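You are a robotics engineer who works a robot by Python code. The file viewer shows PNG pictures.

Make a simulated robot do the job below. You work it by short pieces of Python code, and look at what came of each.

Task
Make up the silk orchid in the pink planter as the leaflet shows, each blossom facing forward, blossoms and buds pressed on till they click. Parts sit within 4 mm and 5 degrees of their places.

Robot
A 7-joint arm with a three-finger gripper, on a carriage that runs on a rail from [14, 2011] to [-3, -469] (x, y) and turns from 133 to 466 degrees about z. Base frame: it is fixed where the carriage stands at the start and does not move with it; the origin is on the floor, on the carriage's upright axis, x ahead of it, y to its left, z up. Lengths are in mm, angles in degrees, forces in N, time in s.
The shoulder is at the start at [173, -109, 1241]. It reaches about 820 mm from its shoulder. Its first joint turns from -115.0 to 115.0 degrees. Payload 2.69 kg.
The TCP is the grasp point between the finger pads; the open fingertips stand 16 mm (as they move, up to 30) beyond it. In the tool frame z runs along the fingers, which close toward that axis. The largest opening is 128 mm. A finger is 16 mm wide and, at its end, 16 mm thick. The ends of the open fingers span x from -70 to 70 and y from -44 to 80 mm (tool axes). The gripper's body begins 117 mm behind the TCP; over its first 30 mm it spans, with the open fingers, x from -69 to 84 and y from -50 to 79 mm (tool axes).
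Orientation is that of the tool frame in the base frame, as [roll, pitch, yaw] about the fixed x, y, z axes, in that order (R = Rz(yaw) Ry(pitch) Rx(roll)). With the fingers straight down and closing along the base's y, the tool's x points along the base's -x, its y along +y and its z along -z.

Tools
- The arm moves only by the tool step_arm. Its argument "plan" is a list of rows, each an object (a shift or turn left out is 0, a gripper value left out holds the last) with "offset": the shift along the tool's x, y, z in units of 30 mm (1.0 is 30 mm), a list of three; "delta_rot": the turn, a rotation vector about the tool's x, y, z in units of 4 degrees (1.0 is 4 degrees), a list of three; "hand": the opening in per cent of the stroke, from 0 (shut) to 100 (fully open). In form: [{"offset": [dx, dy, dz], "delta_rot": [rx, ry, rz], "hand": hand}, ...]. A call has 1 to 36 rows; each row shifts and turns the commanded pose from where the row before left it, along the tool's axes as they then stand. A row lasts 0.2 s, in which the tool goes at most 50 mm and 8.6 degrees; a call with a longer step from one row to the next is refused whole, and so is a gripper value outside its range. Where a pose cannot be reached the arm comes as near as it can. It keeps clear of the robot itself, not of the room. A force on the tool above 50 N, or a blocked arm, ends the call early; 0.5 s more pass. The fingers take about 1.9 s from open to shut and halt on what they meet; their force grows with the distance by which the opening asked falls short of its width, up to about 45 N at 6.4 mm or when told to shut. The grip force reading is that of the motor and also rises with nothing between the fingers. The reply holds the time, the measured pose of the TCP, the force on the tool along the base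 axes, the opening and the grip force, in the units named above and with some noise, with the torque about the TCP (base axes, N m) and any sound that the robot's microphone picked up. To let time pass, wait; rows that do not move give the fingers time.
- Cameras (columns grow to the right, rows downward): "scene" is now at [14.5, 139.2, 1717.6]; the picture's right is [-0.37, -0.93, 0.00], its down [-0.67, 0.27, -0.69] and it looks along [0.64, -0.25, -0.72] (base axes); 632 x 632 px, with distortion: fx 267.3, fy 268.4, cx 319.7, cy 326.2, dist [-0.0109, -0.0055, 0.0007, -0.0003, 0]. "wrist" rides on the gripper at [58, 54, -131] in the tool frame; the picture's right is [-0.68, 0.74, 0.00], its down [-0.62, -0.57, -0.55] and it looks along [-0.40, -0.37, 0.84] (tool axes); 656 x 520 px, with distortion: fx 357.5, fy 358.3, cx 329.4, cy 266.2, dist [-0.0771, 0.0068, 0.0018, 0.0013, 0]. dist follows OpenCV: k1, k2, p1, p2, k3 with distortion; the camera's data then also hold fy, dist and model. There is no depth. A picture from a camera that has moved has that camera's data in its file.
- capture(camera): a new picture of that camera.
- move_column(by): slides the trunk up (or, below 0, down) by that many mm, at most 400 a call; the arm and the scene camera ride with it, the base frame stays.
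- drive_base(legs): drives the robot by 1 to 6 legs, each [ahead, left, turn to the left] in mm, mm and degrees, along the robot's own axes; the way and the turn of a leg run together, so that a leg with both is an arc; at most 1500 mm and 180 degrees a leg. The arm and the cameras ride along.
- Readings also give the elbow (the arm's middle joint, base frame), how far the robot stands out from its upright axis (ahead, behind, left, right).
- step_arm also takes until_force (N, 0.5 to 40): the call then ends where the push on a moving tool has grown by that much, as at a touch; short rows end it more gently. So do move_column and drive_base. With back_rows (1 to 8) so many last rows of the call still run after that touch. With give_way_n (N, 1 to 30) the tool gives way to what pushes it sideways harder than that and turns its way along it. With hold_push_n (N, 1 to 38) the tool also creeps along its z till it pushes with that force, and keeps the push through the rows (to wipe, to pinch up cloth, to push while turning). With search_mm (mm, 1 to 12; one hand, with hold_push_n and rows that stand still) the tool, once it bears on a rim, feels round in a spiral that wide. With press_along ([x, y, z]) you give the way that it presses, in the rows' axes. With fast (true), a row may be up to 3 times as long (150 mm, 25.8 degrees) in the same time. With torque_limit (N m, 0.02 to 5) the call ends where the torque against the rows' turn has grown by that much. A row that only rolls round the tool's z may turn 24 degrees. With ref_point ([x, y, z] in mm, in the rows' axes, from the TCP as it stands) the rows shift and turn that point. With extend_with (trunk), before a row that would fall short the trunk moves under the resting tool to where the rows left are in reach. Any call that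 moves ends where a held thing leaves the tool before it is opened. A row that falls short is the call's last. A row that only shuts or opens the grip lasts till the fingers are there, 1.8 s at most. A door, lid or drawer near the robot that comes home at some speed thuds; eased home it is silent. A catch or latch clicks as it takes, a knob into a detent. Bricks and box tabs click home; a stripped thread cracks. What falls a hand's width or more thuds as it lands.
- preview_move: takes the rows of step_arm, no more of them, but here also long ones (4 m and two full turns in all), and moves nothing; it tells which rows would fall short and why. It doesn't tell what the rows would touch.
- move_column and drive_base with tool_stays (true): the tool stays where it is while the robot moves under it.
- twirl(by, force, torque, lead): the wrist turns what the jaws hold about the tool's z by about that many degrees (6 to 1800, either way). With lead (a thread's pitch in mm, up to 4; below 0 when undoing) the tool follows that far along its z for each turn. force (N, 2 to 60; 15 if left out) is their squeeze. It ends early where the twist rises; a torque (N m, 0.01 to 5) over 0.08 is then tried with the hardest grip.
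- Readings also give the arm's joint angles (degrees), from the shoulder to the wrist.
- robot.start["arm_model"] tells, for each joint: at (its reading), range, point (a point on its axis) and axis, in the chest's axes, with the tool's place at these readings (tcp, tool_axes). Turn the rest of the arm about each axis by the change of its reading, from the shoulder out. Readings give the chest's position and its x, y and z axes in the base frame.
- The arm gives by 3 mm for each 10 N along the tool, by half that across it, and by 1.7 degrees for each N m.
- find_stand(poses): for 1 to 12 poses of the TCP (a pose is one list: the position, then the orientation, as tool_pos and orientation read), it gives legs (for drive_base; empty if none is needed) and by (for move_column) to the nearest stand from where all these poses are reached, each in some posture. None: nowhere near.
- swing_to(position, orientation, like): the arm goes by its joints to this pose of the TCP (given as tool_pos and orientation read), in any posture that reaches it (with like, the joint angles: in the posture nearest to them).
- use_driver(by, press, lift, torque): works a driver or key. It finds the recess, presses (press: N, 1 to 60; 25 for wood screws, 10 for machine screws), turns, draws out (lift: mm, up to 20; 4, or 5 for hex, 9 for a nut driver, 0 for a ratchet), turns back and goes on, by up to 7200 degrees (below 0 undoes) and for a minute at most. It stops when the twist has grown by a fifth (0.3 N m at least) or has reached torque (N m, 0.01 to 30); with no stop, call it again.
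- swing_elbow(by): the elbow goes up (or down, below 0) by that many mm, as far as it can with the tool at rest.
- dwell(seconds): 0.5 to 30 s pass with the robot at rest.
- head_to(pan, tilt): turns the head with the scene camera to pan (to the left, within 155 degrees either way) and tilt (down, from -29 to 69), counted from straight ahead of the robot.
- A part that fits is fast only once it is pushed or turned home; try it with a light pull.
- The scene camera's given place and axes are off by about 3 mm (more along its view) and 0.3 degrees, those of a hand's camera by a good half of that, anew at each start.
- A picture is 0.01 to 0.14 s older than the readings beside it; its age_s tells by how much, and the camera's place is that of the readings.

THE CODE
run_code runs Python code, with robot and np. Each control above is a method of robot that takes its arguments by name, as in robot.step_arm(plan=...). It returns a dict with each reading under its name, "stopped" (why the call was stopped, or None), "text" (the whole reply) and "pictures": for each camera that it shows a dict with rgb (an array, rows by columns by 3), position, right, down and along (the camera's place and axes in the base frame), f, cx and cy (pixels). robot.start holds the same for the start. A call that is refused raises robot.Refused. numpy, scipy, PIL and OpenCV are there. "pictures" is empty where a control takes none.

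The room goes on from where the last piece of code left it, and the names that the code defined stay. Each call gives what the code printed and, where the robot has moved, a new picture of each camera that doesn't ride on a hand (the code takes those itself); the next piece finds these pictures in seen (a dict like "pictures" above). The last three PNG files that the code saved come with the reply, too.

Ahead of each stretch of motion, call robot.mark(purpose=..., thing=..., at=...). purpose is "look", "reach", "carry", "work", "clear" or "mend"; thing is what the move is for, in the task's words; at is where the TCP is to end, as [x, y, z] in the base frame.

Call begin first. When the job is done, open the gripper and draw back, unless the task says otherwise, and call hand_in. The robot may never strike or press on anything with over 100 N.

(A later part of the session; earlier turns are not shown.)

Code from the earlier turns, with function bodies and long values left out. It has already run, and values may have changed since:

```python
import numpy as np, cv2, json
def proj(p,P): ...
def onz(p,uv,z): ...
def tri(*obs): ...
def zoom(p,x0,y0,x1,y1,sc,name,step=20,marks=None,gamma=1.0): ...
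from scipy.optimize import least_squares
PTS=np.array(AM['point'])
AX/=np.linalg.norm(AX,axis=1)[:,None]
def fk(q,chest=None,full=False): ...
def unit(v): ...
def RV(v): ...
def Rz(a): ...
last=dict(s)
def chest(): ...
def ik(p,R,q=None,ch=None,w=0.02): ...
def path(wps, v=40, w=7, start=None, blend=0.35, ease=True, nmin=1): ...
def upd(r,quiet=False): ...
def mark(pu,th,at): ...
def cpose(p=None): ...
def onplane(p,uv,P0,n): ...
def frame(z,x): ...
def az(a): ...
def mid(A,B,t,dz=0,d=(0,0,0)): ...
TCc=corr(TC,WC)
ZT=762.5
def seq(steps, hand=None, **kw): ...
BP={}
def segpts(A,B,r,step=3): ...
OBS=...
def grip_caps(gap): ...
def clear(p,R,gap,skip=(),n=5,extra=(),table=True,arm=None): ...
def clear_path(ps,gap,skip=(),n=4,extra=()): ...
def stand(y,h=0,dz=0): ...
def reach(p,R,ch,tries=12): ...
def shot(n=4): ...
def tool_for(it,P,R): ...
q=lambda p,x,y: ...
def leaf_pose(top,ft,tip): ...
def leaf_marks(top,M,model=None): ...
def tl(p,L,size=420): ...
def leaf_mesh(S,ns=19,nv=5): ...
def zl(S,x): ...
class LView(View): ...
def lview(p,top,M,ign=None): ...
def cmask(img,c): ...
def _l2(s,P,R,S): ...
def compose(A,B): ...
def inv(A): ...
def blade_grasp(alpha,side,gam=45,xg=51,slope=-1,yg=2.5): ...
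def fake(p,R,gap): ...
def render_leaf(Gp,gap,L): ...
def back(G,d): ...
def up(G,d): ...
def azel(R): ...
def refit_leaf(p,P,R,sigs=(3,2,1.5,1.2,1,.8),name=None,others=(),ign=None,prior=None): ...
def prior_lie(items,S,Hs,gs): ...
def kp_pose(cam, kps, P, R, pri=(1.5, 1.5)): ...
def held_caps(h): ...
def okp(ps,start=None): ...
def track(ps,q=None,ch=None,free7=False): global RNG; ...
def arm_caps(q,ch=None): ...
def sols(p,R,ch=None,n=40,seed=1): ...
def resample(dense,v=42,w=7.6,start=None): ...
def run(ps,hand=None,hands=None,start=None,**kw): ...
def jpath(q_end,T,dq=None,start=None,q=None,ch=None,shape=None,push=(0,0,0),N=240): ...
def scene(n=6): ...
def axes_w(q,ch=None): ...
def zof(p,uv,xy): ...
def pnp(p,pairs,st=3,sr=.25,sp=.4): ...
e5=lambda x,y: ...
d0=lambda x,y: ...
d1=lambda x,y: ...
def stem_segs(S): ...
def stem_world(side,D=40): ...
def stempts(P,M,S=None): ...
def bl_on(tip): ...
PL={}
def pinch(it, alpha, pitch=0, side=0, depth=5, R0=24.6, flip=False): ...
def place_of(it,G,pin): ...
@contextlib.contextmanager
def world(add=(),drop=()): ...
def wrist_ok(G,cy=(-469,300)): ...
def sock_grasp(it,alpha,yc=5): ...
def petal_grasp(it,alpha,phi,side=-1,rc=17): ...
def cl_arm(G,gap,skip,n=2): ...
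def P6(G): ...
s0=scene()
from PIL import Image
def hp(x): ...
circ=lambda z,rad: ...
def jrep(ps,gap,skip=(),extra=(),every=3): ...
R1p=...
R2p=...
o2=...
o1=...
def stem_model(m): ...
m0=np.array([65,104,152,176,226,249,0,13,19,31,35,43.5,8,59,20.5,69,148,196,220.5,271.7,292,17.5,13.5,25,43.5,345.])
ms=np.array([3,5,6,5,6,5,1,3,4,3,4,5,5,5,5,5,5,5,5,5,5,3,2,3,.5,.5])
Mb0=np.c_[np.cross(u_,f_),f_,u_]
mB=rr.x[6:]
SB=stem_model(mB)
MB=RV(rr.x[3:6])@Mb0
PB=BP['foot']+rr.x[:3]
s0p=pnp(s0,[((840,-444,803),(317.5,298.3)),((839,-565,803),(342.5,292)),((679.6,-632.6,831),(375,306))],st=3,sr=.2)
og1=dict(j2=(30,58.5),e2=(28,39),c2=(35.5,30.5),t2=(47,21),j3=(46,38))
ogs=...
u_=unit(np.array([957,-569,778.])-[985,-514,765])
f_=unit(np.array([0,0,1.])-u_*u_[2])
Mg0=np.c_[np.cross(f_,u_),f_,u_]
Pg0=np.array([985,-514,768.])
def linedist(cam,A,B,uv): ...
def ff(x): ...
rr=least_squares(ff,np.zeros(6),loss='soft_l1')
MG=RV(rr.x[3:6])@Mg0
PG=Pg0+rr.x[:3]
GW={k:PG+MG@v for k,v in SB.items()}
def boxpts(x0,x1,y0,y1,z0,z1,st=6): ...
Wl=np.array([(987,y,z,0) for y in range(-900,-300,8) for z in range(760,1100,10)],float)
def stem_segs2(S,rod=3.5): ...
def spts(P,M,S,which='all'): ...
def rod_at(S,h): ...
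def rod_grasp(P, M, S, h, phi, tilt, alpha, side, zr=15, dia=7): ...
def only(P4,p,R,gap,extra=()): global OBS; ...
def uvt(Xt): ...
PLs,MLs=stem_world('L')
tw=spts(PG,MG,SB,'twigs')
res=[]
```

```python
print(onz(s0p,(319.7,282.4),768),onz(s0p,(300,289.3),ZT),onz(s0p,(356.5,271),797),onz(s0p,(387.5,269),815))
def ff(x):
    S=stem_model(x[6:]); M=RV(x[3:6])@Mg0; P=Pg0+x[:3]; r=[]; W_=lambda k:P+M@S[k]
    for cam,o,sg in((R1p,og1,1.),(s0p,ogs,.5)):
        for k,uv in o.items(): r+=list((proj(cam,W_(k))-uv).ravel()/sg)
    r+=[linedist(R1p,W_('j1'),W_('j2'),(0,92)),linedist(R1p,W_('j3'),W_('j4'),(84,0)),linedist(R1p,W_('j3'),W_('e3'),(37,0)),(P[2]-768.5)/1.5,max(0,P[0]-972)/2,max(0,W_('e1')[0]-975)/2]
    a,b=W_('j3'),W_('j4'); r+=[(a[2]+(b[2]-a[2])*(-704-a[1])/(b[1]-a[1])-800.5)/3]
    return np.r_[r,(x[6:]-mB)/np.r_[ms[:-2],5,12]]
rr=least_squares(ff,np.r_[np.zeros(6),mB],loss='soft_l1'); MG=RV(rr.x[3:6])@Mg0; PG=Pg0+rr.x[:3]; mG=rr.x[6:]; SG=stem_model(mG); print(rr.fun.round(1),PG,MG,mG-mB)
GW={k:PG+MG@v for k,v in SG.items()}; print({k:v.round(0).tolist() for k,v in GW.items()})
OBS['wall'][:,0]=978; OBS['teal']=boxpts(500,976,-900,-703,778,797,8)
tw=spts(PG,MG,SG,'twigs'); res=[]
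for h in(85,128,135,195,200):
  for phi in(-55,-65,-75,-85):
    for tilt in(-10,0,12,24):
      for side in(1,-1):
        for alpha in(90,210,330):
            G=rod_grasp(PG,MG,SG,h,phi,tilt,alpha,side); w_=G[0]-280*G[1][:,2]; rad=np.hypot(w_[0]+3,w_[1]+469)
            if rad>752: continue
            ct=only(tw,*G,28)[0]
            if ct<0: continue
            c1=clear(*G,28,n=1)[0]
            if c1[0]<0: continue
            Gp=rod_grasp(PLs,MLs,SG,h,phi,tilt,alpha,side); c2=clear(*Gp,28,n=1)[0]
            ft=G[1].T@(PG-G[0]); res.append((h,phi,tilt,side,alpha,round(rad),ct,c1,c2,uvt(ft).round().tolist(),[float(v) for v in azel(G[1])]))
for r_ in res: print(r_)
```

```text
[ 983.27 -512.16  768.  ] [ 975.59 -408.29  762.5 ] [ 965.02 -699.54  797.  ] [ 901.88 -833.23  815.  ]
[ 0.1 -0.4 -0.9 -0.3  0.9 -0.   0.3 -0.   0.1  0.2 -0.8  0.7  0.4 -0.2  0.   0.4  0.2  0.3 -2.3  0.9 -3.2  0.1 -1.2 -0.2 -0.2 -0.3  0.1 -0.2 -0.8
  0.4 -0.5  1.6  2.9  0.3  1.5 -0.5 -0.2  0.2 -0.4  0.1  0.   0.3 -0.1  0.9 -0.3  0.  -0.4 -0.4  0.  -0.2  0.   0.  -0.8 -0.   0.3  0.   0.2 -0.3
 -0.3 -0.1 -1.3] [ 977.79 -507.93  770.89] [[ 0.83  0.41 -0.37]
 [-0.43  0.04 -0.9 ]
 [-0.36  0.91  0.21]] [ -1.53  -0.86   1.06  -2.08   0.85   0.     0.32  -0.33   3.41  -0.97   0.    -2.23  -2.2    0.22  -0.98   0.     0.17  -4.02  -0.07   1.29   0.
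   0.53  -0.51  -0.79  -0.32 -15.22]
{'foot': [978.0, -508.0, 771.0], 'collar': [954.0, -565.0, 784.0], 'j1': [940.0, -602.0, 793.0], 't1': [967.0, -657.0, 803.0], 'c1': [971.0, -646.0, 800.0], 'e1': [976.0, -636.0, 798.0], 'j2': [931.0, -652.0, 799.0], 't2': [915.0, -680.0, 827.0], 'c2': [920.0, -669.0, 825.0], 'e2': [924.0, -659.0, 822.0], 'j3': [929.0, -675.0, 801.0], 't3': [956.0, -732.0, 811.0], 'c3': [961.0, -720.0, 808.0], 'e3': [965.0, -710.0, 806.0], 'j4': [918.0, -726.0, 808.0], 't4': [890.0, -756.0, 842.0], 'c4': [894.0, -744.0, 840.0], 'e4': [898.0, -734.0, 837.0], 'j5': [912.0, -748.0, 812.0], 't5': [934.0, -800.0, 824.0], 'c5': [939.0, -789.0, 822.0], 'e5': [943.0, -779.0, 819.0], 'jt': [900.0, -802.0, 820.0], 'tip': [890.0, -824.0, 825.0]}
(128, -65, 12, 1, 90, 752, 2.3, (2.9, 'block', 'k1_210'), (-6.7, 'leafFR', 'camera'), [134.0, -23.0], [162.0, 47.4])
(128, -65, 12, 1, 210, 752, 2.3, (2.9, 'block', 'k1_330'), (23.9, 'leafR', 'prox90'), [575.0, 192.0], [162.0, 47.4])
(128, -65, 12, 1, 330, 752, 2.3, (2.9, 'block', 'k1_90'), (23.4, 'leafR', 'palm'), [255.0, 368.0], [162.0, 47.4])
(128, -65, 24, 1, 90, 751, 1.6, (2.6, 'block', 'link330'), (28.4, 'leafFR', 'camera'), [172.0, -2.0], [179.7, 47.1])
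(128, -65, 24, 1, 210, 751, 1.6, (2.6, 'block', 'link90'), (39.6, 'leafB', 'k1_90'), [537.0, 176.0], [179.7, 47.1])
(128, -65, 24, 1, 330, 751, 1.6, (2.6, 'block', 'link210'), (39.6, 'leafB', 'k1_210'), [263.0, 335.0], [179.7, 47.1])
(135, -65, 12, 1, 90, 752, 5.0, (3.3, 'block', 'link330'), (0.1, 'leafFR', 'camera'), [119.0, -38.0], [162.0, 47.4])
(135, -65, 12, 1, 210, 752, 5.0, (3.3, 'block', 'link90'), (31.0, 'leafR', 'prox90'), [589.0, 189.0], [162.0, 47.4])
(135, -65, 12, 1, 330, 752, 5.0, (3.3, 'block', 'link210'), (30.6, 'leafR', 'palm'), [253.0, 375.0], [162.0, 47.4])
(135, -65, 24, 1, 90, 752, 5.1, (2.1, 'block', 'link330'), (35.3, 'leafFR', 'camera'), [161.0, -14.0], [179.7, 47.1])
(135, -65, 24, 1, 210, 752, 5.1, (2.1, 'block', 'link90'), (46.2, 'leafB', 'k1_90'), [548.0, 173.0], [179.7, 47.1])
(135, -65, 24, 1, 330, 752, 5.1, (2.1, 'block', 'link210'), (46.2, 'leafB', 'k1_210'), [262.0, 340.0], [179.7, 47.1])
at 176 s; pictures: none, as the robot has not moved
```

```python
for phi in(-62,-65,-68,-71):
    G=rod_grasp(PG,MG,SG,136,phi,16,210,1,zr=17); w_=G[0]-280*G[1][:,2]
    out=[]
    for h_ in(15,25,35):
        for dz in(-180,-230):
            q_,e=reach(*G,stand(-469,h_,dz),tries=4); out.append((h_,dz,round(e,1),np.round(q_).astype(int).tolist()))
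    print(phi,w_.round(),round(np.hypot(w_[0]+3,w_[1]+469)),clear(*G,26,n=2),only(tw,*G,26)); print('   ',out)
G=rod_grasp(PG,MG,SG,136,-65,16,210,1,zr=17)
r=robot.find_stand(poses=[P6(G),P6(back(G,60))]); print(r['text'])
print(PTS,AX)
```

```text
-62 [ 746. -594. 1024.] 760 [(4.1, 'block', 'k1_90'), (11.8, 'table', 'tip90')] (4.5, 'x', 'tip330')
    [(15, -180, np.float64(18.3), [27, 0, 91, 16, -10, 35, -44]), (15, -230, np.float64(15.4), [27, 0, 85, 16, -11, 42, -46]), (25, -180, np.float64(22.2), [37, 0, 91, 16, -8, 33, -45]), (25, -230, np.float64(19.0), [37, 0, 86, 16, -10, 40, -47]), (35, -180, np.float64(27.2), [48, 0, 91, 16, -7, 32, -46]), (35, -230, np.float64(23.8), [48, 0, 86, 16, -9, 39, -47])]
-65 [ 736. -592. 1014.] 749 [(3.3, 'block', 'link90'), (11.3, 'table', 'tip90')] (4.5, 'x', 'tip330')
    [(15, -180, np.float64(11.9), [27, 0, 91, 16, -9, 32, -44]), (15, -230, np.float64(8.6), [27, 0, 86, 16, -11, 40, -46]), (25, -180, np.float64(15.9), [37, 0, 92, 16, -8, 31, -45]), (25, -230, np.float64(12.3), [37, 0, 86, 16, -10, 38, -46]), (35, -180, np.float64(21.0), [48, 0, 92, 16, -6, 29, -45]), (35, -230, np.float64(17.1), [48, 0, 86, 16, -9, 37, -47])]
-68 [ 725. -590. 1003.] 738 [(1.3, 'block', 'link90'), (10.9, 'table', 'tip90')] (4.5, 'x', 'tip330')
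    [(15, -180, np.float64(5.7), [27, 0, 92, 16, -8, 30, -43]), (15, -230, np.float64(1.9), [27, 0, 86, 16, -10, 38, -45]), (25, -180, np.float64(9.7), [37, 0, 92, 16, -7, 29, -44]), (25, -230, np.float64(5.7), [37, 0, 87, 16, -9, 36, -46]), (35, -180, np.float64(15.0), [48, 0, 93, 16, -5, 27, -45]), (35, -230, np.float64(10.6), [48, 0, 87, 16, -8, 34, -47])]
-71 [ 715. -589.  992.] 728 [(-0.8, 'block', 'link90'), (10.5, 'table', 'tip90')] (4.5, 'x', 'tip330')
    [(15, -180, np.float64(0.0), [25, 3, 91, 19, -6, 25, -44]), (15, -230, np.float64(0.0), [19, 10, 80, 31, -2, 24, -48]), (25, -180, np.float64(3.8), [37, 0, 93, 16, -6, 26, -44]), (25, -230, np.float64(0.0), [34, 4, 85, 22, -5, 30, -47]), (35, -180, np.float64(9.2), [48, 0, 93, 16, -4, 24, -45]), (35, -230, np.float64(4.3), [48, 0, 88, 16, -7, 32, -47])]
legs: None
by: None
[[  60.     0.  -100. ]
 [ 173.2 -108.8  -20. ]
 [ 173.2 -108.8    0. ]
 [ 247.6 -262.1  233.8]
 [ 283.6 -336.2  236.9]
 [ 347.3 -467.4  174.7]
 [ 347.3 -467.4  104.7]] [[ 0.    0.   -1.  ]
 [ 0.    0.   -1.  ]
 [ 0.9   0.44  0.  ]
 [ 0.9   0.44  0.  ]
 [ 0.4  -0.83 -0.39]
 [ 0.86  0.05 -0.5 ]
 [ 0.    0.   -1.  ]]
at 176 s; pictures: scene
```

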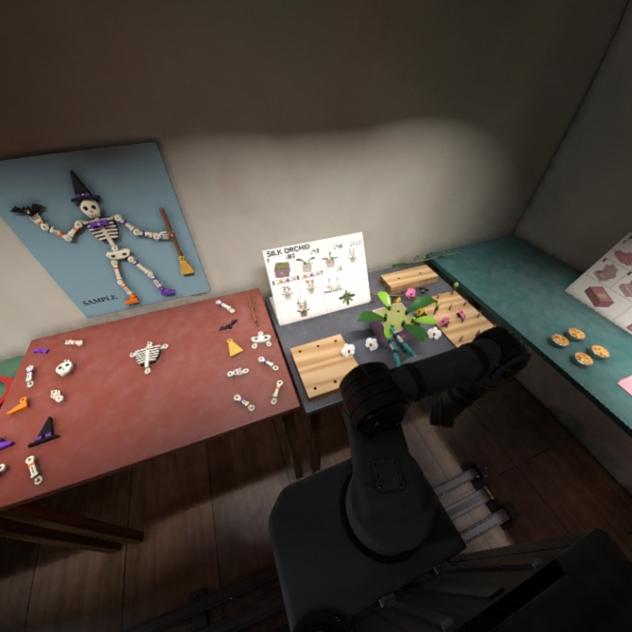

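```python
print(onz(R1p,(53.5,93),803),onz(R1p,(148.5,146),803),onz(R1p,(158,161),ZT),onz(R1p,(0,168),803),onz(s0p,(351.5,281.7),803))
P4=OBS['block']; print(P4.min(0),P4.max(0))
for h_ in(-20,-10,0):
    G=rod_grasp(PG,MG,SG,136,-65,16,210,1,zr=17); print(h_,[round(reach(*G,stand(-469,h_,dz),tries=3)[1],1) for dz in(-200,-240,-280,-320)])
res=[]
for h in(128,134,140):
  for phi in(-66,-70,-74,-78,-82,-86):
    for tilt in(10,18,26,34):
        G=rod_grasp(PG,MG,SG,h,phi,tilt,210,1,zr=16); w_=G[0]-280*G[1][:,2]; rad=np.hypot(w_[0]+3,w_[1]+469)
        if rad>745: continue
        c1=clear(*G,24,n=2)
        if c1[0][0]>0: res.append((h,phi,tilt,round(rad),only(tw,*G,24)[0],c1,[float(v) for v in azel(G[1])]))
for r_ in res: print(r_)
```

```text
[ 888.78 -632.46  803.  ] [ 789.27 -632.52  803.  ] [ 791.88 -632.55  762.5 ] [ 888.58 -551.28  803.  ] [ 890.73 -634.52  803.  ]
[ 789.  -636.   762.5    0. ] [ 891. -374.  803.    0.]
-20 [np.float64(6.9), np.float64(5.2), np.float64(5.6), np.float64(7.8)]
-10 [np.float64(6.1), np.float64(4.5), np.float64(4.9), np.float64(7.1)]
0 [np.float64(6.7), np.float64(5.1), np.float64(5.5), np.float64(7.7)]
(128, -70, 10, 735, 4.2, [(0.7, 'block', 'k1_330'), (8.3, 'table', 'tip90')], [159.9, 42.3])
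(128, -70, 18, 732, 3.8, [(0.4, 'block', 'link90'), (9.8, 'table', 'tip90')], [170.8, 42.9])
(134, -70, 10, 735, 4.2, [(0.9, 'block', 'link90'), (9.1, 'table', 'tip90')], [159.9, 42.3])
(134, -70, 18, 732, 4.2, [(0.3, 'block', 'link90'), (10.6, 'table', 'tip90')], [170.8, 42.9])
(140, -70, 10, 734, 4.6, [(0.8, 'block', 'link90'), (9.8, 'table', 'tip90')], [159.9, 42.3])
(140, -70, 18, 732, 4.6, [(0.4, 'block', 'link90'), (11.3, 'table', 'tip90')], [170.8, 42.9])
at 176 s; pictures: none, as the robot has not moved
```

```python
OBS['block']=boxpts(789,889.5,-633,-374,762.5,803,3)
GG=rod_grasp(PG,MG,SG,137,-69,14,210,1,zr=17); w_=GG[0]-280*GG[1][:,2]; print(GG[0],azel(GG[1]),np.hypot(w_[0]+3,w_[1]+469),clear(*GG,25,n=3),only(tw,*GG,25))
chF=stand(-469-3,-10,-250); chF=(chF[0]+[0,3,0],chF[1]); print(reach(*GG,chF))
chN=chest(); Tr=compose(chN,inv(chF))   # final-stand poses -> same arm pose now
RIDE=compose(Tr,back(GG,240)); print(RIDE[0],azel(RIDE[1]),back(GG,240)[0])
C=cpose(); A1=back(C,58); A2=(A1[0]+[10,10,95],A1[1])
ps=path([A1,A2,mid(A2,RIDE,.5,dz=20),RIDE],start=C,blend=.45); jrep(ps,28,('leafFL',)); print(clear_path(ps[2:],28))
print(okp(ps+[compose(Tr,back(GG,d_)) for d_ in(200,160,120,80,40,20,0)],C))
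```

```text
[ 919.28 -632.13  805.8 ] (np.float64(165.2), np.float64(43.7)) 735.0648928582667 [(2.0, 'block', 'link90'), (10.7, 'table', 'tip90'), (21.3, 'wall', 'tip210')] (4.3, 'x', 'tip330')
(array([ -8.87,   9.74,  77.31,  31.25, -14.06,  29.37, -37.27]), np.float64(0.0015925694878289518))
[ 765.65  156.39 1067.46] (np.float64(175.6), np.float64(43.7)) [ 751.51 -587.92  971.63]
22 [(31.2, 'planter', 'tip90', 0), (32.0, 'leafF', 'k1_90', 0), (68.2, 'leafL', 'tip210', 0)]
   [[461, -172, 879], [432, -159, 953], [481, -112, 995], [540, -57, 1018], [599, -1, 1037], [658, 55, 1050], [717, 110, 1060], [766, 156, 1067]]
  track end [-23.  28.  23. 100.  -3.  12. -42.   0.] maxerr 0.0 max dq [14.  9.  8.  7.  9. 11. 11.]
   every row is in reach
[(32.3, 'leafFL', 'tip210', 0), (33.3, 'leafF', 'tip90', 0), (80.3, 'planter', 'tip90', 0), (84.5, 'leafL', 'tip90', 5)]
(True, 'every row is in reach')
at 176 s; pictures: scene
```

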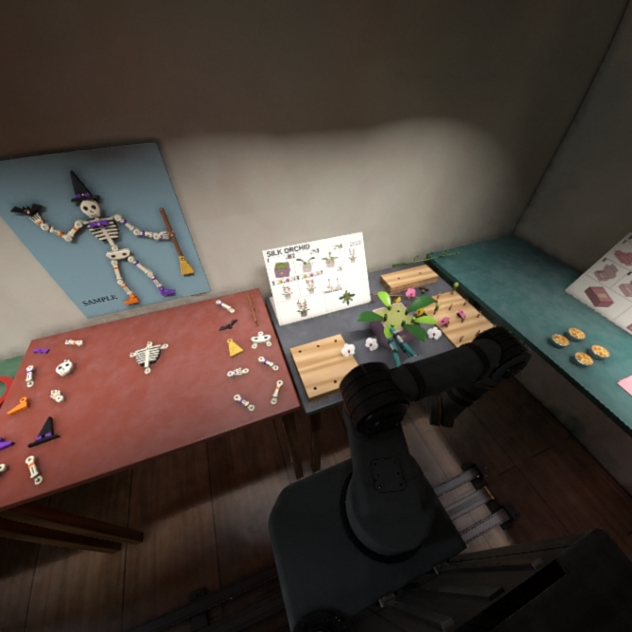

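```python
chF=stand(-472,0,-245); print(reach(*GG,chF))
Tr=compose(chN,inv(chF))
FAR=(back(GG,250)[0]+[-20,-85,10],Rz(12)@GG[1]); RIDE=compose(Tr,FAR); print(FAR[0],RIDE[0],azel(RIDE[1]))
ps=path([A1,A2,mid(A2,RIDE,.5,dz=20),RIDE],start=C,blend=.45); jrep(ps,28,('leafFL',)); cl=clear_path(ps[2:],28); print(cl)
ok,tx=okp(ps+[compose(Tr,g_) for g_ in path([back(GG,90),GG],start=FAR)],C); print(ok,tx)
if ok and cl[0][0]>20:
    mark('clear','small leaf',A2[0]); seq([{'g':28}],quiet=True)
    ps=path([A1,A2,mid(A2,RIDE,.5,dz=20),RIDE],start=cpose(),blend=.45)
    run(ps[:5]) if False else None
    r=run(ps)
```

```text
(array([  1.67,   9.85,  78.18,  30.54, -12.92,  29.11, -38.62]), np.float64(0.0016729191561625665))
[ 724.52 -671.08  988.54] [ 730.96  -56.89 1079.38] (np.float64(177.6), np.float64(43.7))
21 [(32.0, 'planter', 'tip90', 0), (32.1, 'leafF', 'k1_90', 0), (69.0, 'leafL', 'tip210', 0)]
   [[460, -171, 879], [433, -159, 958], [481, -141, 999], [537, -122, 1025], [592, -104, 1047], [648, -85, 1062], [703, -66, 1073]]
  track end [   8.   21.   21.  100. -122.  -28.   82.    0.] maxerr 0.0 max dq [ 9. 12.  8.  8. 24. 10. 32.]
   every row is in reach
[(34.4, 'leafF', 'tip90', 0), (34.8, 'leafFL', 'tip210', 0), (82.4, 'planter', 'tip90', 0), (89.2, 'leafL', 'tip90', 6)]
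True every row is in reach
t 181.5 pos [731.7, -57.7, 1078.7] ori [-146.7, 34.1, -133.3] F [-0.3, 0.2, -0.5] T [-0.05, 0.0, -0.03] gap 28.3 gf 0.2 
 q [9.3, 18.1, 20.7, 100.2, -124.1, -26.6, 83.6] chest [0.6, 136.2, 1107.4]  
  >> joints allow a turn about the tool's z of: [90.0, -300.0]
 cam-err [ 1.36 -0.52 -0.35] [-0.46  0.16 -0.03]
at 181 s; pictures: scene
```

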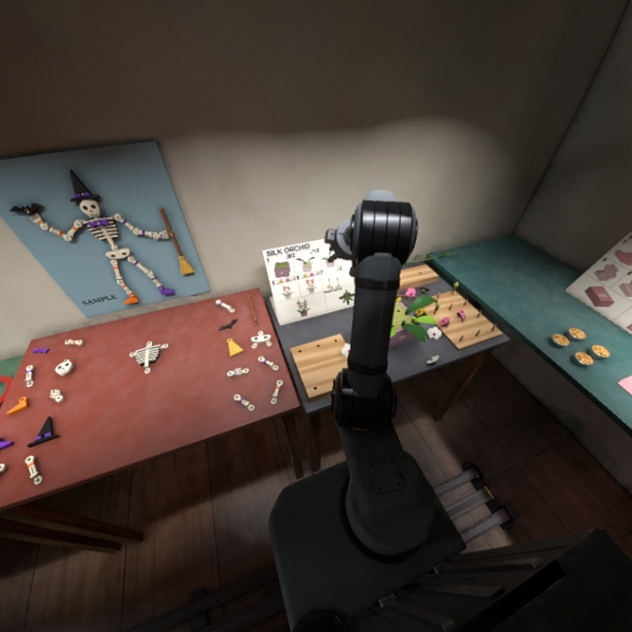

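```python
W_r3=shot()
print(clear_path([(cpose()[0]+[0,-y,0],cpose()[1]) for y in range(0,620,20)],28,n=2))
mark('reach','green stem',GG[0])
r=upd(robot.drive_base(legs=[[-9.5,-606,0]])); print(last['robot x, y, heading'])
W_g0=shot(); S_g0=scene()
if not r['stopped']:
    r=upd(robot.move_column(by=-90))
    W_g1=shot(); zoom(W_g1,0,0,656,520,2,'a.png',step=50,gamma=.8,marks=proj(W_g1,np.array(list(GW.values()))))
```

```text
[(163.2, 'leafB', 'tip90', 10), (166.9, 'leaflet', 'tip210', 0)]
t 185.3 pos [730.3, -648.4, 1079.4] ori [-146.7, 34.2, -132.4] F [-0.1, -0.3, -0.5] T [0.04, 0.0, 0.0] gap 28.3 gf 0.0 
 q [9.5, 18.0, 20.6, 100.3, -123.5, -26.8, 83.1] chest [-3.7, -465.5, 1105.3]  
[-6.9, -462.0, 1.3]
t 186.9 pos [730.4, -649.7, 989.5] ori [-146.5, 34.2, -132.4] F [0.3, 0.3, 0.7] T [0.04, 0.02, 0.03] gap 28.3 gf 0.0 
 q [9.3, 18.3, 20.5, 100.1, -123.9, -27.1, 83.6] chest [-2.6, -466.6, 1015.3]
at 187 s; pictures: scene, a.png
```

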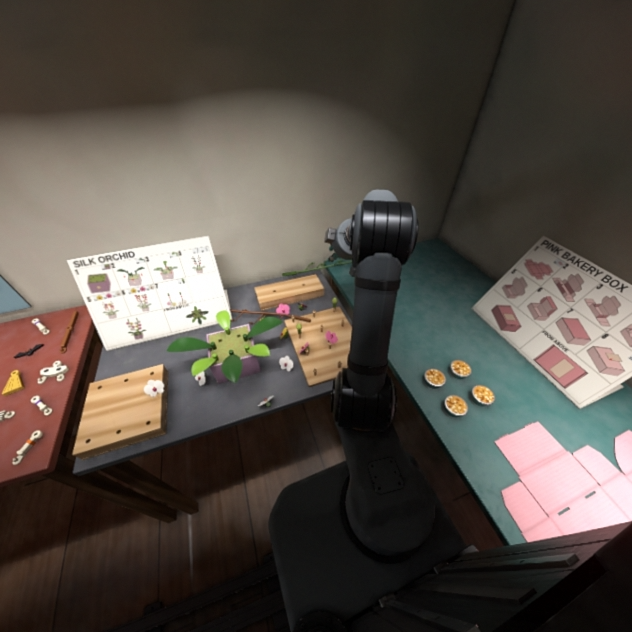

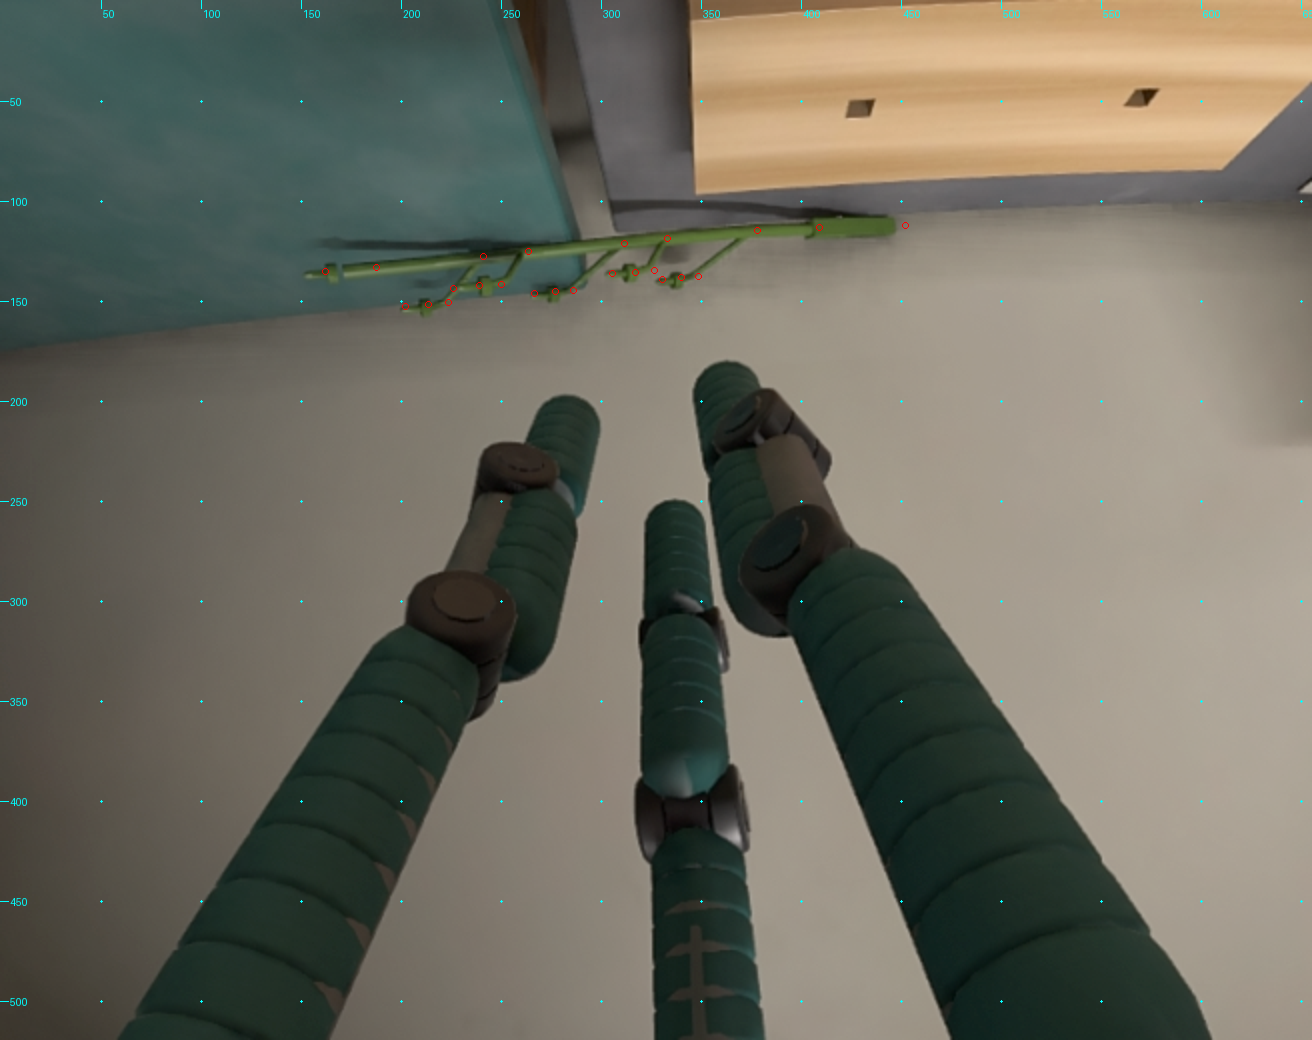

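```python
a=zoom(W_g1,140,95,300,170,8,None,step=10,gamma=.7); b=zoom(W_g1,295,90,455,165,8,None,step=10,gamma=.7)
im=Image.new('RGB',(1280,1200)); im.paste(a,(0,0)); im.paste(b,(0,600)); im.save('a.png')
uv=proj(W_g0,np.array(list(GW.values()))); print(uv.min(0),uv.max(0))
y0=int(uv[:,1].min())-18
a=zoom(W_g0,165,y0,315,y0+70,8.5,None,step=10,gamma=.7); b=zoom(W_g0,295,y0,445,y0+70,8.5,None,step=10,gamma=.7)
im=Image.new('RGB',(1280,1200)); im.paste(a,(0,0)); im.paste(b,(0,600)); im.save('b.png')
```

```text
[167.64  50.14] [442.32  86.27]
at 187 s; pictures: a.png, b.png
```

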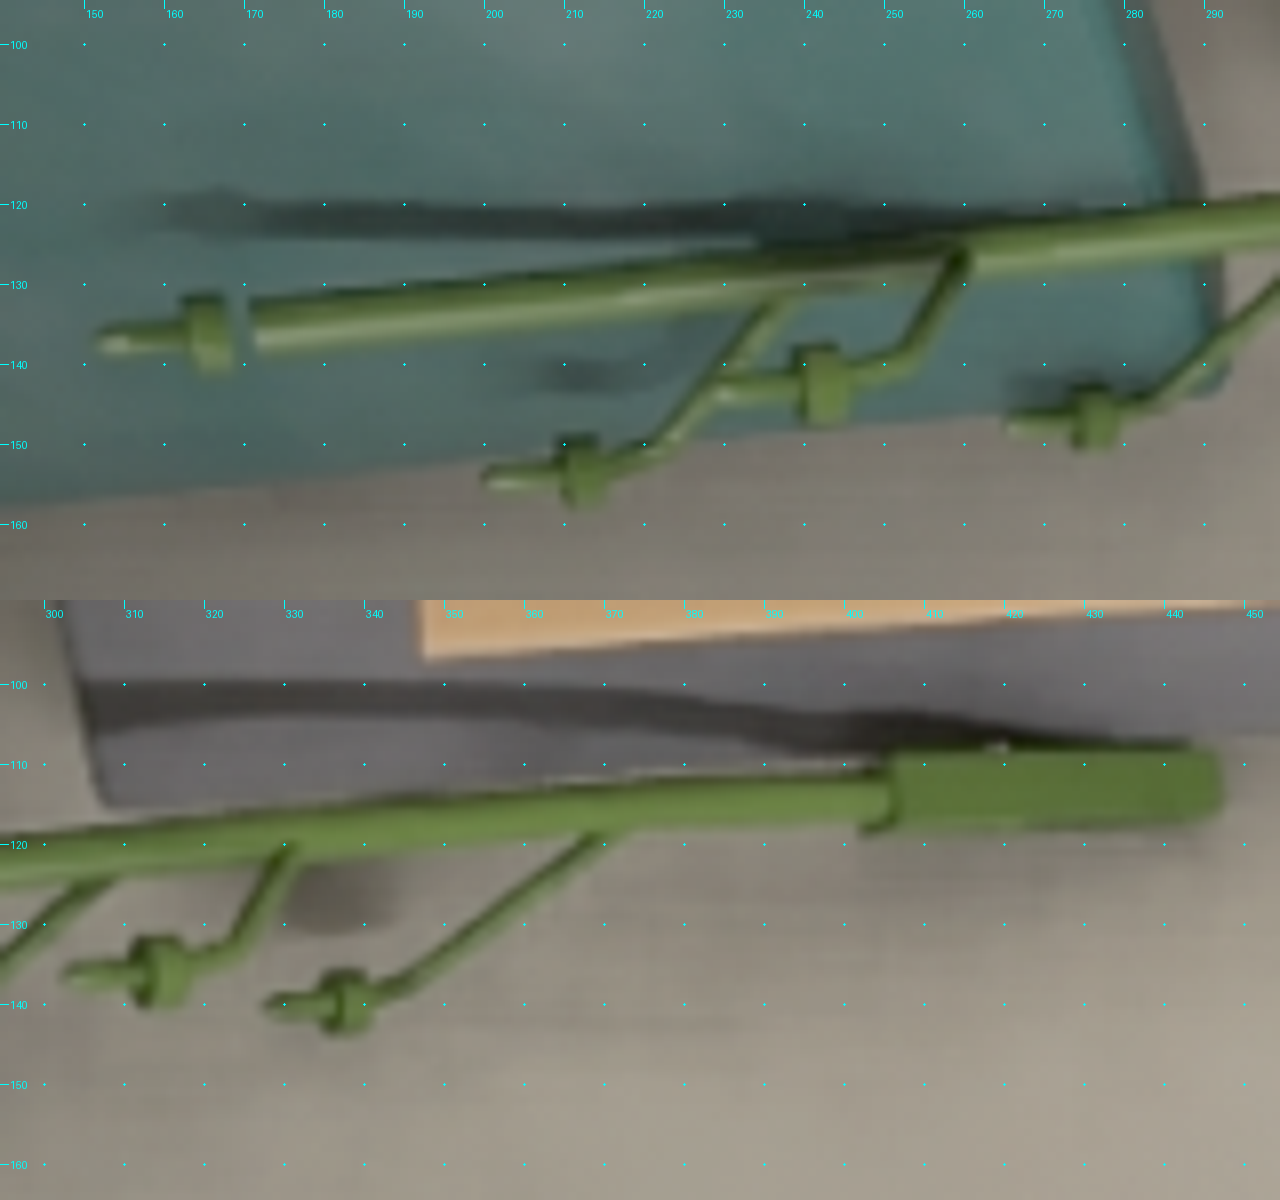

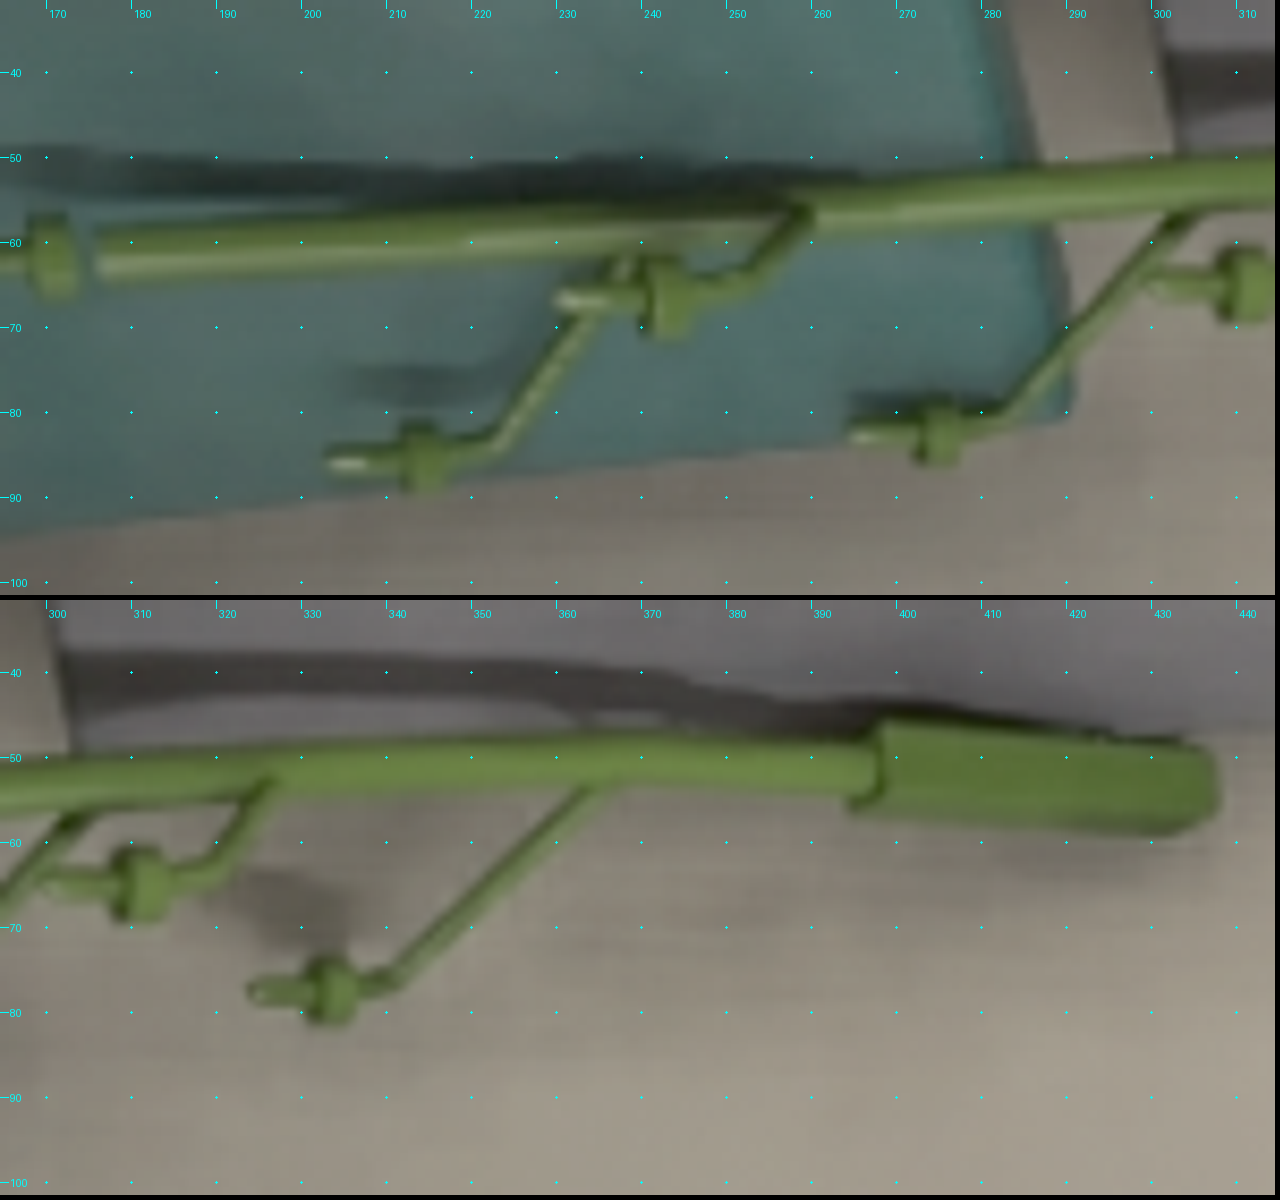

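```python
TIE=np.array([(839,-565,803),(840,-444,803),(889,-632.5,803),(975,-681.5,762.5),(889.5,-374,803)])
def crops(p,X,rad=14,sc=8,gamma=.8):
    uv=proj(p,X) if np.shape(X)[-1]==3 else np.array(X); ims=[]
    for u_,v_ in uv:
        ims.append(zoom(p,max(0,int(u_)-rad),max(0,int(v_)-rad),max(0,int(u_)-rad)+2*rad,max(0,int(v_)-rad)+2*rad,sc,None,step=10,gamma=gamma,marks=[(u_,v_)]))
    im=Image.new('RGB',(sum(i.width+4 for i in ims),max(i.height for i in ims))); x=0
    for i in ims: im.paste(i,(x,0)); x+=i.width+4
    print(uv.round(1).tolist()); return im
def vcat(ims,name):
    im=Image.new('RGB',(max(i.width for i in ims),sum(i.height+4 for i in ims))); y=0
    for i in ims: im.paste(i,(0,y)); y+=i.height+4
    im.save(name)
vcat([crops(W_g1,TIE,sc=9),crops(W_g0,TIE[[2,3,4]],sc=9),crops(R1p,TIE[[0,2,3]],sc=9)],'a.png'); print(proj(W_g0,TIE))
```

```text
[[430.0, 53.2], [572.3, 47.8], [350.4, 96.3], [310.3, 115.0], [613.5, 83.3]]
[[344.5, 24.8], [307.6, 56.9], [591.6, 12.2]]
[[57.1, 181.9], [53.3, 92.9], [32.8, 38.1]]
[[417.07 -25.02]
 [548.92 -29.95]
 [344.54  24.8 ]
 [307.59  56.93]
 [591.58  12.21]]
at 187 s; pictures: a.png
```

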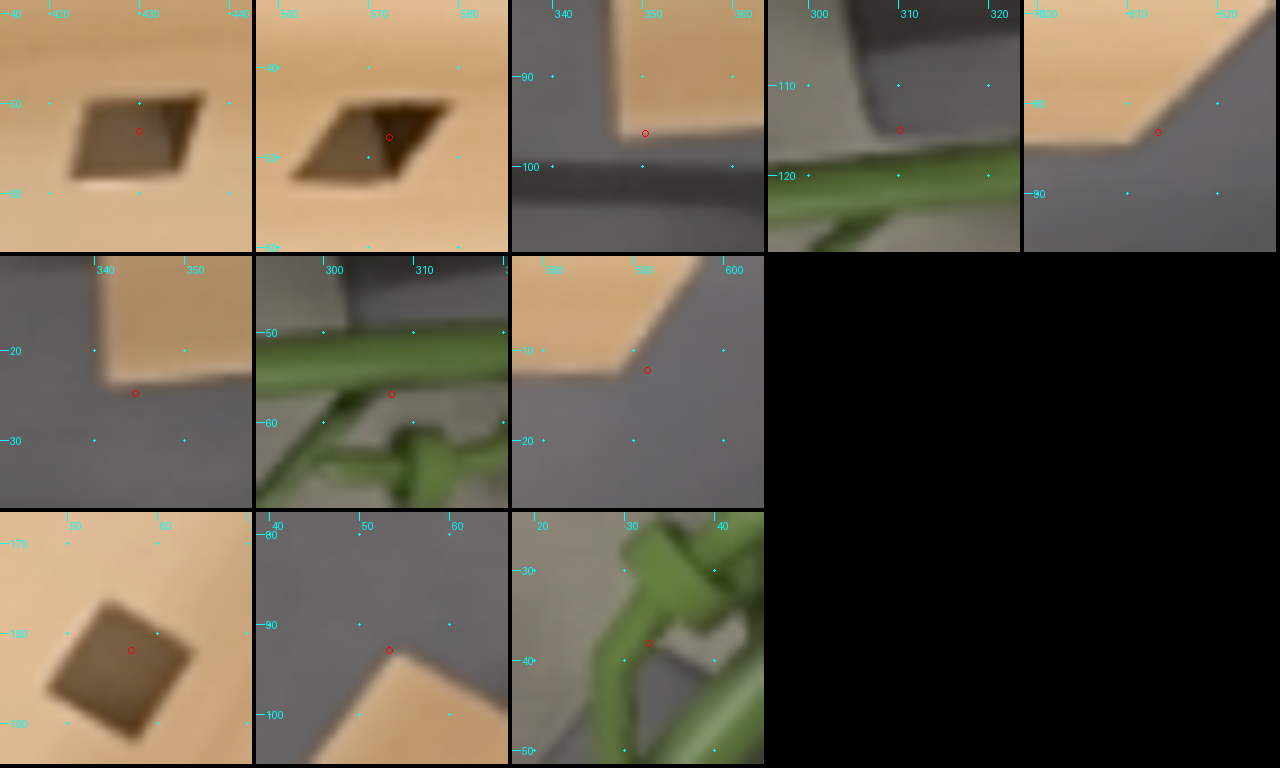

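```python
TIE=np.array([(839,-562.5,803),(839,-442.5,803),(889,-632.5,803),(975,-681.5,762.5),(889,-372.5,803),(975,-701,797)])
Wg1=pnp(W_g1,[(TIE[0],(429.6,54)),(TIE[1],(570.4,48.3)),(TIE[2],(347.5,97.2)),(TIE[3],(307,115.7)),(TIE[4],(611,84.7))],st=3,sr=.3)
print('teal corner',tri((Wg1,(292.5,143.3)),(R1p,(26,0))),onz(Wg1,(292.5,143.3),797))
TC_=onplane(Wg1,(292.5,143.3),np.array([975.,0,0]),np.array([1.,0,0])); print(TC_)
Wg0=pnp(W_g0,[(TIE[2],(341.3,23.8)),(TIE[4],(588.7,12.8)),(TC_,(291,81))],st=3,sr=.3)
k1=dict(tip=(151.3,137.5),ct=(165.2,136.3),jt=(170.8,135.2),t5=(199.7,154.4),c5=(212.2,153.3),e5=(221.5,151.3),j5=(238.5,128.5),t4=(227.5,143.4),c4=(242,142.3),e4=(252.7,139.8),j4=(260,125.5),t3=(264.5,147.7),c3=(276.3,146.6),e3=(284.5,145),j3=(310.5,121),t2=(301.7,136.3),c2=(314.3,136),e2=(323.5,133.7),j2=(331.7,118.7),t1=(327,140.3),c1=(337.3,139.6),e1=(344.5,138.3),j1=(374,115),collar=(404.5,113.8),foot=(446.5,112.8))
k0=dict(ct=(170.7,61.7),jt=(176,61.5),t5=(203,85.7),c5=(214.3,85.2),e5=(222.5,83.7),j5=(239.5,58.3),t4=(229.7,66.6),c4=(243,66.4),e4=(253,64.3),j4=(259.5,56.3),t3=(264,82.7),c3=(274.7,82.2),e3=(282.5,80.7),j3=(307.5,53.5),t2=(299,64.5),c2=(311,65),e2=(319.7,63.3),j2=(327,51.5),t1=(323.6,77.7),c1=(333.3,77.4),e1=(340.5,76.6),j1=(367.5,50.3),collar=(396.5,51),foot=(437.5,53.5))
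def stem_model(m):
    S=dict(foot=(0,0,0),collar=(0,0,m[0]))
    for i in range(5):
        k=str(i+1); S['j'+k]=(m[6+i],0,m[1+i]); t=np.array([m[11+i],m[21],m[16+i]]); S['t'+k]=t; S['c'+k]=t-[0,0,m[22]]; S['e'+k]=t-[0,0,m[23]]
    S['jt']=(m[24],0,m[25]-m[22]-5); S['ct']=(m[24],0,m[25]-m[22]); S['tip']=(m[24],0,m[25])
    return {k:np.array(v,float) for k,v in S.items()}
def ff(x):
    S=stem_model(x[6:]); M=RV(x[3:6])@MG; P=PG+x[:3]; r=[]; W_=lambda k:P+M@S[k]
    for cam,o,sg in((R1p,og1,1.),(s0p,{k:v for k,v in ogs.items() if k[0]=='c' and k!='collar'},.7),(Wg1,k1,.5),(Wg0,k0,.6)):
        for k,uv in o.items(): r+=list((proj(cam,W_(k))-uv).ravel()/(sg*(1.6 if k[0] in'je' else 1)))
    r+=[linedist(R1p,W_('j1'),W_('j2'),(0,92)),linedist(R1p,W_('j3'),W_('j4'),(84,0)),linedist(R1p,W_('j3'),W_('e3'),(37,0)),(P[2]-768)/1.5,max(0,P[0]-971)/2,max(0,W_('e1')[0]-974)/2]
    return np.r_[r,(x[6:]-mB)/np.r_[ms[:-2]*1.3,6,12]]
rr=least_squares(ff,np.r_[np.zeros(6),mG],loss='soft_l1'); MG2=RV(rr.x[3:6])@MG; PG2=PG+rr.x[:3]; mG2=rr.x[6:]; SG2=stem_model(mG2); print(rr.fun.round(1)); print(PG2,MG2); print({k:v.round(1).tolist() for k,v in SG2.items()})
print({k:(PG2+MG2@v).round(0).tolist() for k,v in SG2.items()})
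```

```text
pnp [0.16 0.74 0.1  0.05 0.1  0.4 ] res px [-0.   0.1  0.1  0.2 -0.3 -0.1  0.3  0.  -0.  -0.2] sd [0.97 1.08 1.2 ]
teal corner (array([ 970.6 , -699.57,  801.05]), array([0.5, 0.5])) [ 978.16 -701.17  797.  ]
[ 975.   -700.67  798.82]
pnp [-0.73  1.92  2.12 -0.14  0.01  0.36] res px [ 0.2  0.3  0.  -0.2 -0.3 -0.1] sd [1.52 2.15 1.7 ]
[-0.2  0.5 -0.5 -0.2  0.5  0.4  0.8 -0.3 -0.1  1.3 -0.2  0.  -2.5  0.2 -1.3 -0.3 -1.8  0.2 -0.7 -0.3  0.3 -0.5 -0.3  0.5 -0.1 -0.  -0.1 -0.3 -0.
  1.2 -0.1  0.3  0.9 -0.3 -0.2 -0.5 -0.6  1.8 -0.2  1.  -0.  -0.3 -1.  -0.  -0.3  1.1 -0.3  0.4  0.6  0.7 -0.1 -0.4 -0.2  1.8 -0.4  0.4 -0.1  0.2
  0.   0.1  0.7  1.   0.   0.3 -0.1  0.4  0.5 -0.1  0.7  0.3 -0.   0.3 -0.5 -0.3  0.4 -0.2  0.9  1.2  0.2 -0.2  0.1 -0.4 -0.3 -0.3 -0.5  1.9  0.3
  0.2  0.1 -1.   0.2 -0.6  0.4  1.1 -0.2 -0.2  0.5  0.1 -0.2 -0.5 -0.3  1.5  0.2  0.2 -0.4 -1.4 -0.1 -0.9  0.1  0.3  0.1 -0.6  0.2 -0.4 -0.4 -0.6
 -0.5 -0.1  0.8  0.1  5.   1.9 -0.3 -0.   0.  -0.4  0.3 -0.   0.5 -0.5  0.  -0.7 -0.  -0.2 -0.1 -0.1 -0.2 -0.2  0.  -0.5 -0.1 -0.4 -0.1  0.1  0.2
 -0.  -0.3 -0.7]
[ 980.91 -509.3   768.08] [[ 0.83  0.39 -0.39]
 [-0.44  0.06 -0.89]
 [-0.33  0.92  0.22]]
{'foot': [0.0, 0.0, 0.0], 'collar': [0.0, 0.0, 63.5], 'j1': [1.1, 0.0, 104.0], 't1': [44.5, 17.8, 145.6], 'c1': [44.5, 17.8, 131.9], 'e1': [44.5, 17.8, 121.4], 'j2': [11.0, 0.0, 152.3], 't2': [2.6, 17.8, 192.1], 'c2': [2.6, 17.8, 178.4], 'e2': [2.6, 17.8, 168.0], 'j3': [17.4, 0.0, 174.8], 't3': [62.3, 17.8, 217.8], 'c3': [62.3, 17.8, 204.0], 'e3': [62.3, 17.8, 193.6], 'j4': [28.3, 0.0, 228.2], 't4': [7.2, 17.8, 267.8], 'c4': [7.2, 17.8, 254.1], 'e4': [7.2, 17.8, 243.7], 'j5': [33.2, 0.0, 250.3], 't5': [68.9, 17.8, 290.8], 'c5': [68.9, 17.8, 277.0], 'e5': [68.9, 17.8, 266.6], 'jt': [41.5, 0.0, 318.3], 'ct': [41.5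, 0.0, 323.3], 'tip': [41.5, 0.0, 337.1]}
{'foot': [981.0, -509.0, 768.0], 'collar': [956.0, -566.0, 782.0], 'j1': [941.0, -603.0, 791.0], 't1': [968.0, -658.0, 802.0], 'c1': [974.0, -646.0, 799.0], 'e1': [978.0, -637.0, 797.0], 'j2': [931.0, -650.0, 798.0], 't2': [916.0, -681.0, 826.0], 'c2': [921.0, -669.0, 823.0], 'e2': [925.0, -660.0, 821.0], 'j3': [928.0, -673.0, 801.0], 't3': [955.0, -731.0, 813.0], 'c3': [961.0, -718.0, 810.0], 'e3': [965.0, -709.0, 807.0], 'j4': [916.0, -726.0, 810.0], 't4': [890.0, -751.0, 842.0], 'c4': [895.0, -739.0, 839.0], 'e4': [899.0, -729.0, 836.0], 'j5': [912.0, -748.0, 813.0], 't5': [933.0, -799.0, 827.0], 'c5': [938.0, -787.0, 824.0], 'e5': [942.0, -777.0, 821.0], 'jt': [892.0, -812.0, 826.0], 'ct': [890.0, -817.0, 827.0], 'tip': [885.0, -829.0, 830.0]}
at 187 s; pictures: none, as the robot has not moved
```

```python
PG,MG,SG,mG=PG2,MG2,SG2,mG2; OBS['wall'][:,0]=985; tw=spts(PG,MG,SG,'twigs')
for phi in(-66,-67.5,-69):
    G=rod_grasp(PG,MG,SG,137,phi,14,210,1,zr=17); w_=G[0]-280*G[1][:,2]
    ps=path([back(G,110),G],start=cpose(),v=25)
    print(phi,G[0],azel(G[1]),clear(*G,25,n=2),only(tw,*G,25),okp(ps,cpose())[1][:260]); print(np.round(track(ps)[::3]))
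```

```text
-66 [ 920.07 -631.74  805.4 ] (np.float64(163.6), np.float64(44.9)) [(3.2, 'block', 'link90'), (10.0, 'table', 'tip90')] (4.4, 'x', 'tip330') would fall short: row 10, 11, 12 (row 10: joint 4, 5 at its end (1 is at the shoulder); short by 12.0 mm and 0.0 degrees; another posture of the arm reaches the last pose; with extend_with the robot looks for a place from which the rows are in reach)
[[   8.   18.   22.   99. -125.  -25.   85.    0.]
 [  -1.   22.   34.   90. -141.  -15.  102.    0.]
 [ -27.   49.   57.   56. -164.  -25.  135.    0.]
 [ -18.   36.   88.    2. -164.  -53.  153.    2.]]
-67.5 [ 919.84 -631.71  805.03] (np.float64(163.7), np.float64(43.5)) [(2.1, 'block', 'link90'), (9.9, 'table', 'tip90')] (4.4, 'x', 'tip330') would fall short: row 10, 11, 12 (row 10: joint 4, 5 at its end (1 is at the shoulder); short by 9.0 mm and 0.0 degrees; another posture of the arm reaches the last pose; with extend_with the robot looks for a place from which the rows are in reach)
[[   8.   18.   22.  100. -124.  -24.   84.    0.]
 [   0.   20.   34.   92. -135.  -12.   95.    0.]
 [ -21.   42.   53.   67. -164.  -16.  131.    0.]
 [ -21.   40.   88.    2. -164.  -50.  151.    1.]]
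-69 [ 919.62 -631.69  804.65] (np.float64(163.9), np.float64(42.0)) [(1.0, 'block', 'link90'), (9.7, 'table', 'tip90')] (4.4, 'x', 'tip330') would fall short: row 10, 11, 12 (row 10: joint 4, 5 at its end (1 is at the shoulder); short by 5.0 mm and 0.0 degrees; another posture of the arm reaches the last pose; with extend_with the robot looks for a place from which the rows are in reach)
[[   8.   18.   22.  100. -124.  -24.   83.    0.]
 [   3.   17.   33.   95. -126.  -10.   86.    0.]
 [ -16.   35.   50.   75. -162.   -9.  126.    0.]
 [ -24.   44.   89.    2. -164.  -48.  149.    1.]]
at 187 s; pictures: scene
```

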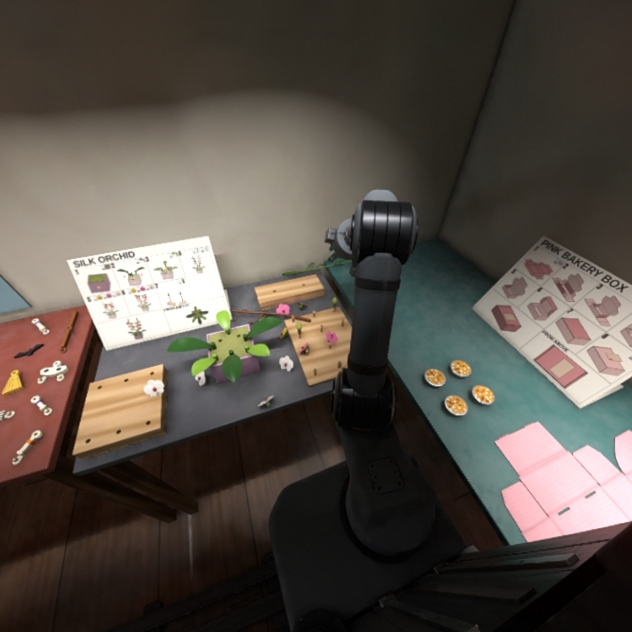

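```python
GG=rod_grasp(PG,MG,SG,137,-68,14,210,1,zr=17); qn=np.array(last['joint angles'])
for phi in(-66,-67,-68,-69):
    q_,e=ik(*rod_grasp(PG,MG,SG,137,phi,14,210,1,zr=17),[2,10,78,30,-13,29,-38],w=.002); print(phi,np.round(q_),round(e,2))
for d_ in(90,120,150):
  for q1 in(2,12):
    T=back(GG,d_); qb,e=ik(*T,[q1,12-q1,50,70,-10,20,-40]); dd=[fk(qn+(qb-qn)*t,chest()) for t in np.linspace(0,1,11)]
    print(d_,np.round(qb),round(e,1),np.round([d[0] for d in dd[::2]]).astype(int).tolist(),clear_path(dd,28,n=2))
```

```text
-66 [  8.   3.  83.  19. -18.  39. -38.] 0.0
-67 [  4.   9.  80.  27. -16.  32. -37.] 0.0
-68 [  1.  12.  78.  31. -15.  28. -37.] 0.0
-69 [ -1.  14.  77.  34. -13.  24. -36.] 0.0
90 [ -7.  23.  53.  72. -12.  10. -31.] 0.0 [[731, -650, 990], [790, -648, 1004], [828, -656, 1000], [849, -661, 973], [856, -650, 925], [857, -613, 866]] [(29.9, 'block', 'tip90', 10), (64.9, 'bud2', 'camera', 10)]
90 [ -5.  20.  52.  73. -16.   9. -27.] 0.0 [[731, -650, 990], [789, -647, 1003], [827, -654, 998], [849, -658, 971], [857, -648, 924], [857, -613, 866]] [(29.9, 'block', 'tip90', 10), (64.9, 'bud2', 'camera', 10)]
120 [ -9.  25.  47.  80. -11.   8. -31.] 0.0 [[731, -650, 990], [784, -644, 1006], [818, -649, 1004], [834, -653, 981], [838, -642, 939], [836, -607, 887]] [(50.4, 'block', 'tip90', 10), (80.7, 'bud2', 'camera', 10)]
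120 [ -8.  23.  46.  80. -14.   8. -28.] 0.0 [[731, -650, 990], [783, -643, 1005], [817, -647, 1003], [834, -651, 980], [838, -640, 938], [836, -607, 887]] [(50.4, 'block', 'tip90', 10), (80.7, 'bud2', 'camera', 10)]
150 [-10.  26.  41.  86. -10.   7. -32.] 0.0 [[731, -650, 990], [778, -640, 1008], [808, -644, 1010], [820, -646, 991], [820, -635, 953], [814, -601, 907]] [(70.9, 'block', 'tip90', 10), (101.5, 'bud2', 'camera', 10)]
150 [ -9.  25.  40.  87. -13.   7. -29.] 0.0 [[731, -650, 990], [778, -640, 1007], [807, -642, 1008], [820, -644, 989], [820, -633, 953], [814, -601, 907]] [(70.9, 'block', 'tip90', 10), (101.5, 'bud2', 'camera', 10)]
at 187 s; pictures: none, as the robot has not moved
```

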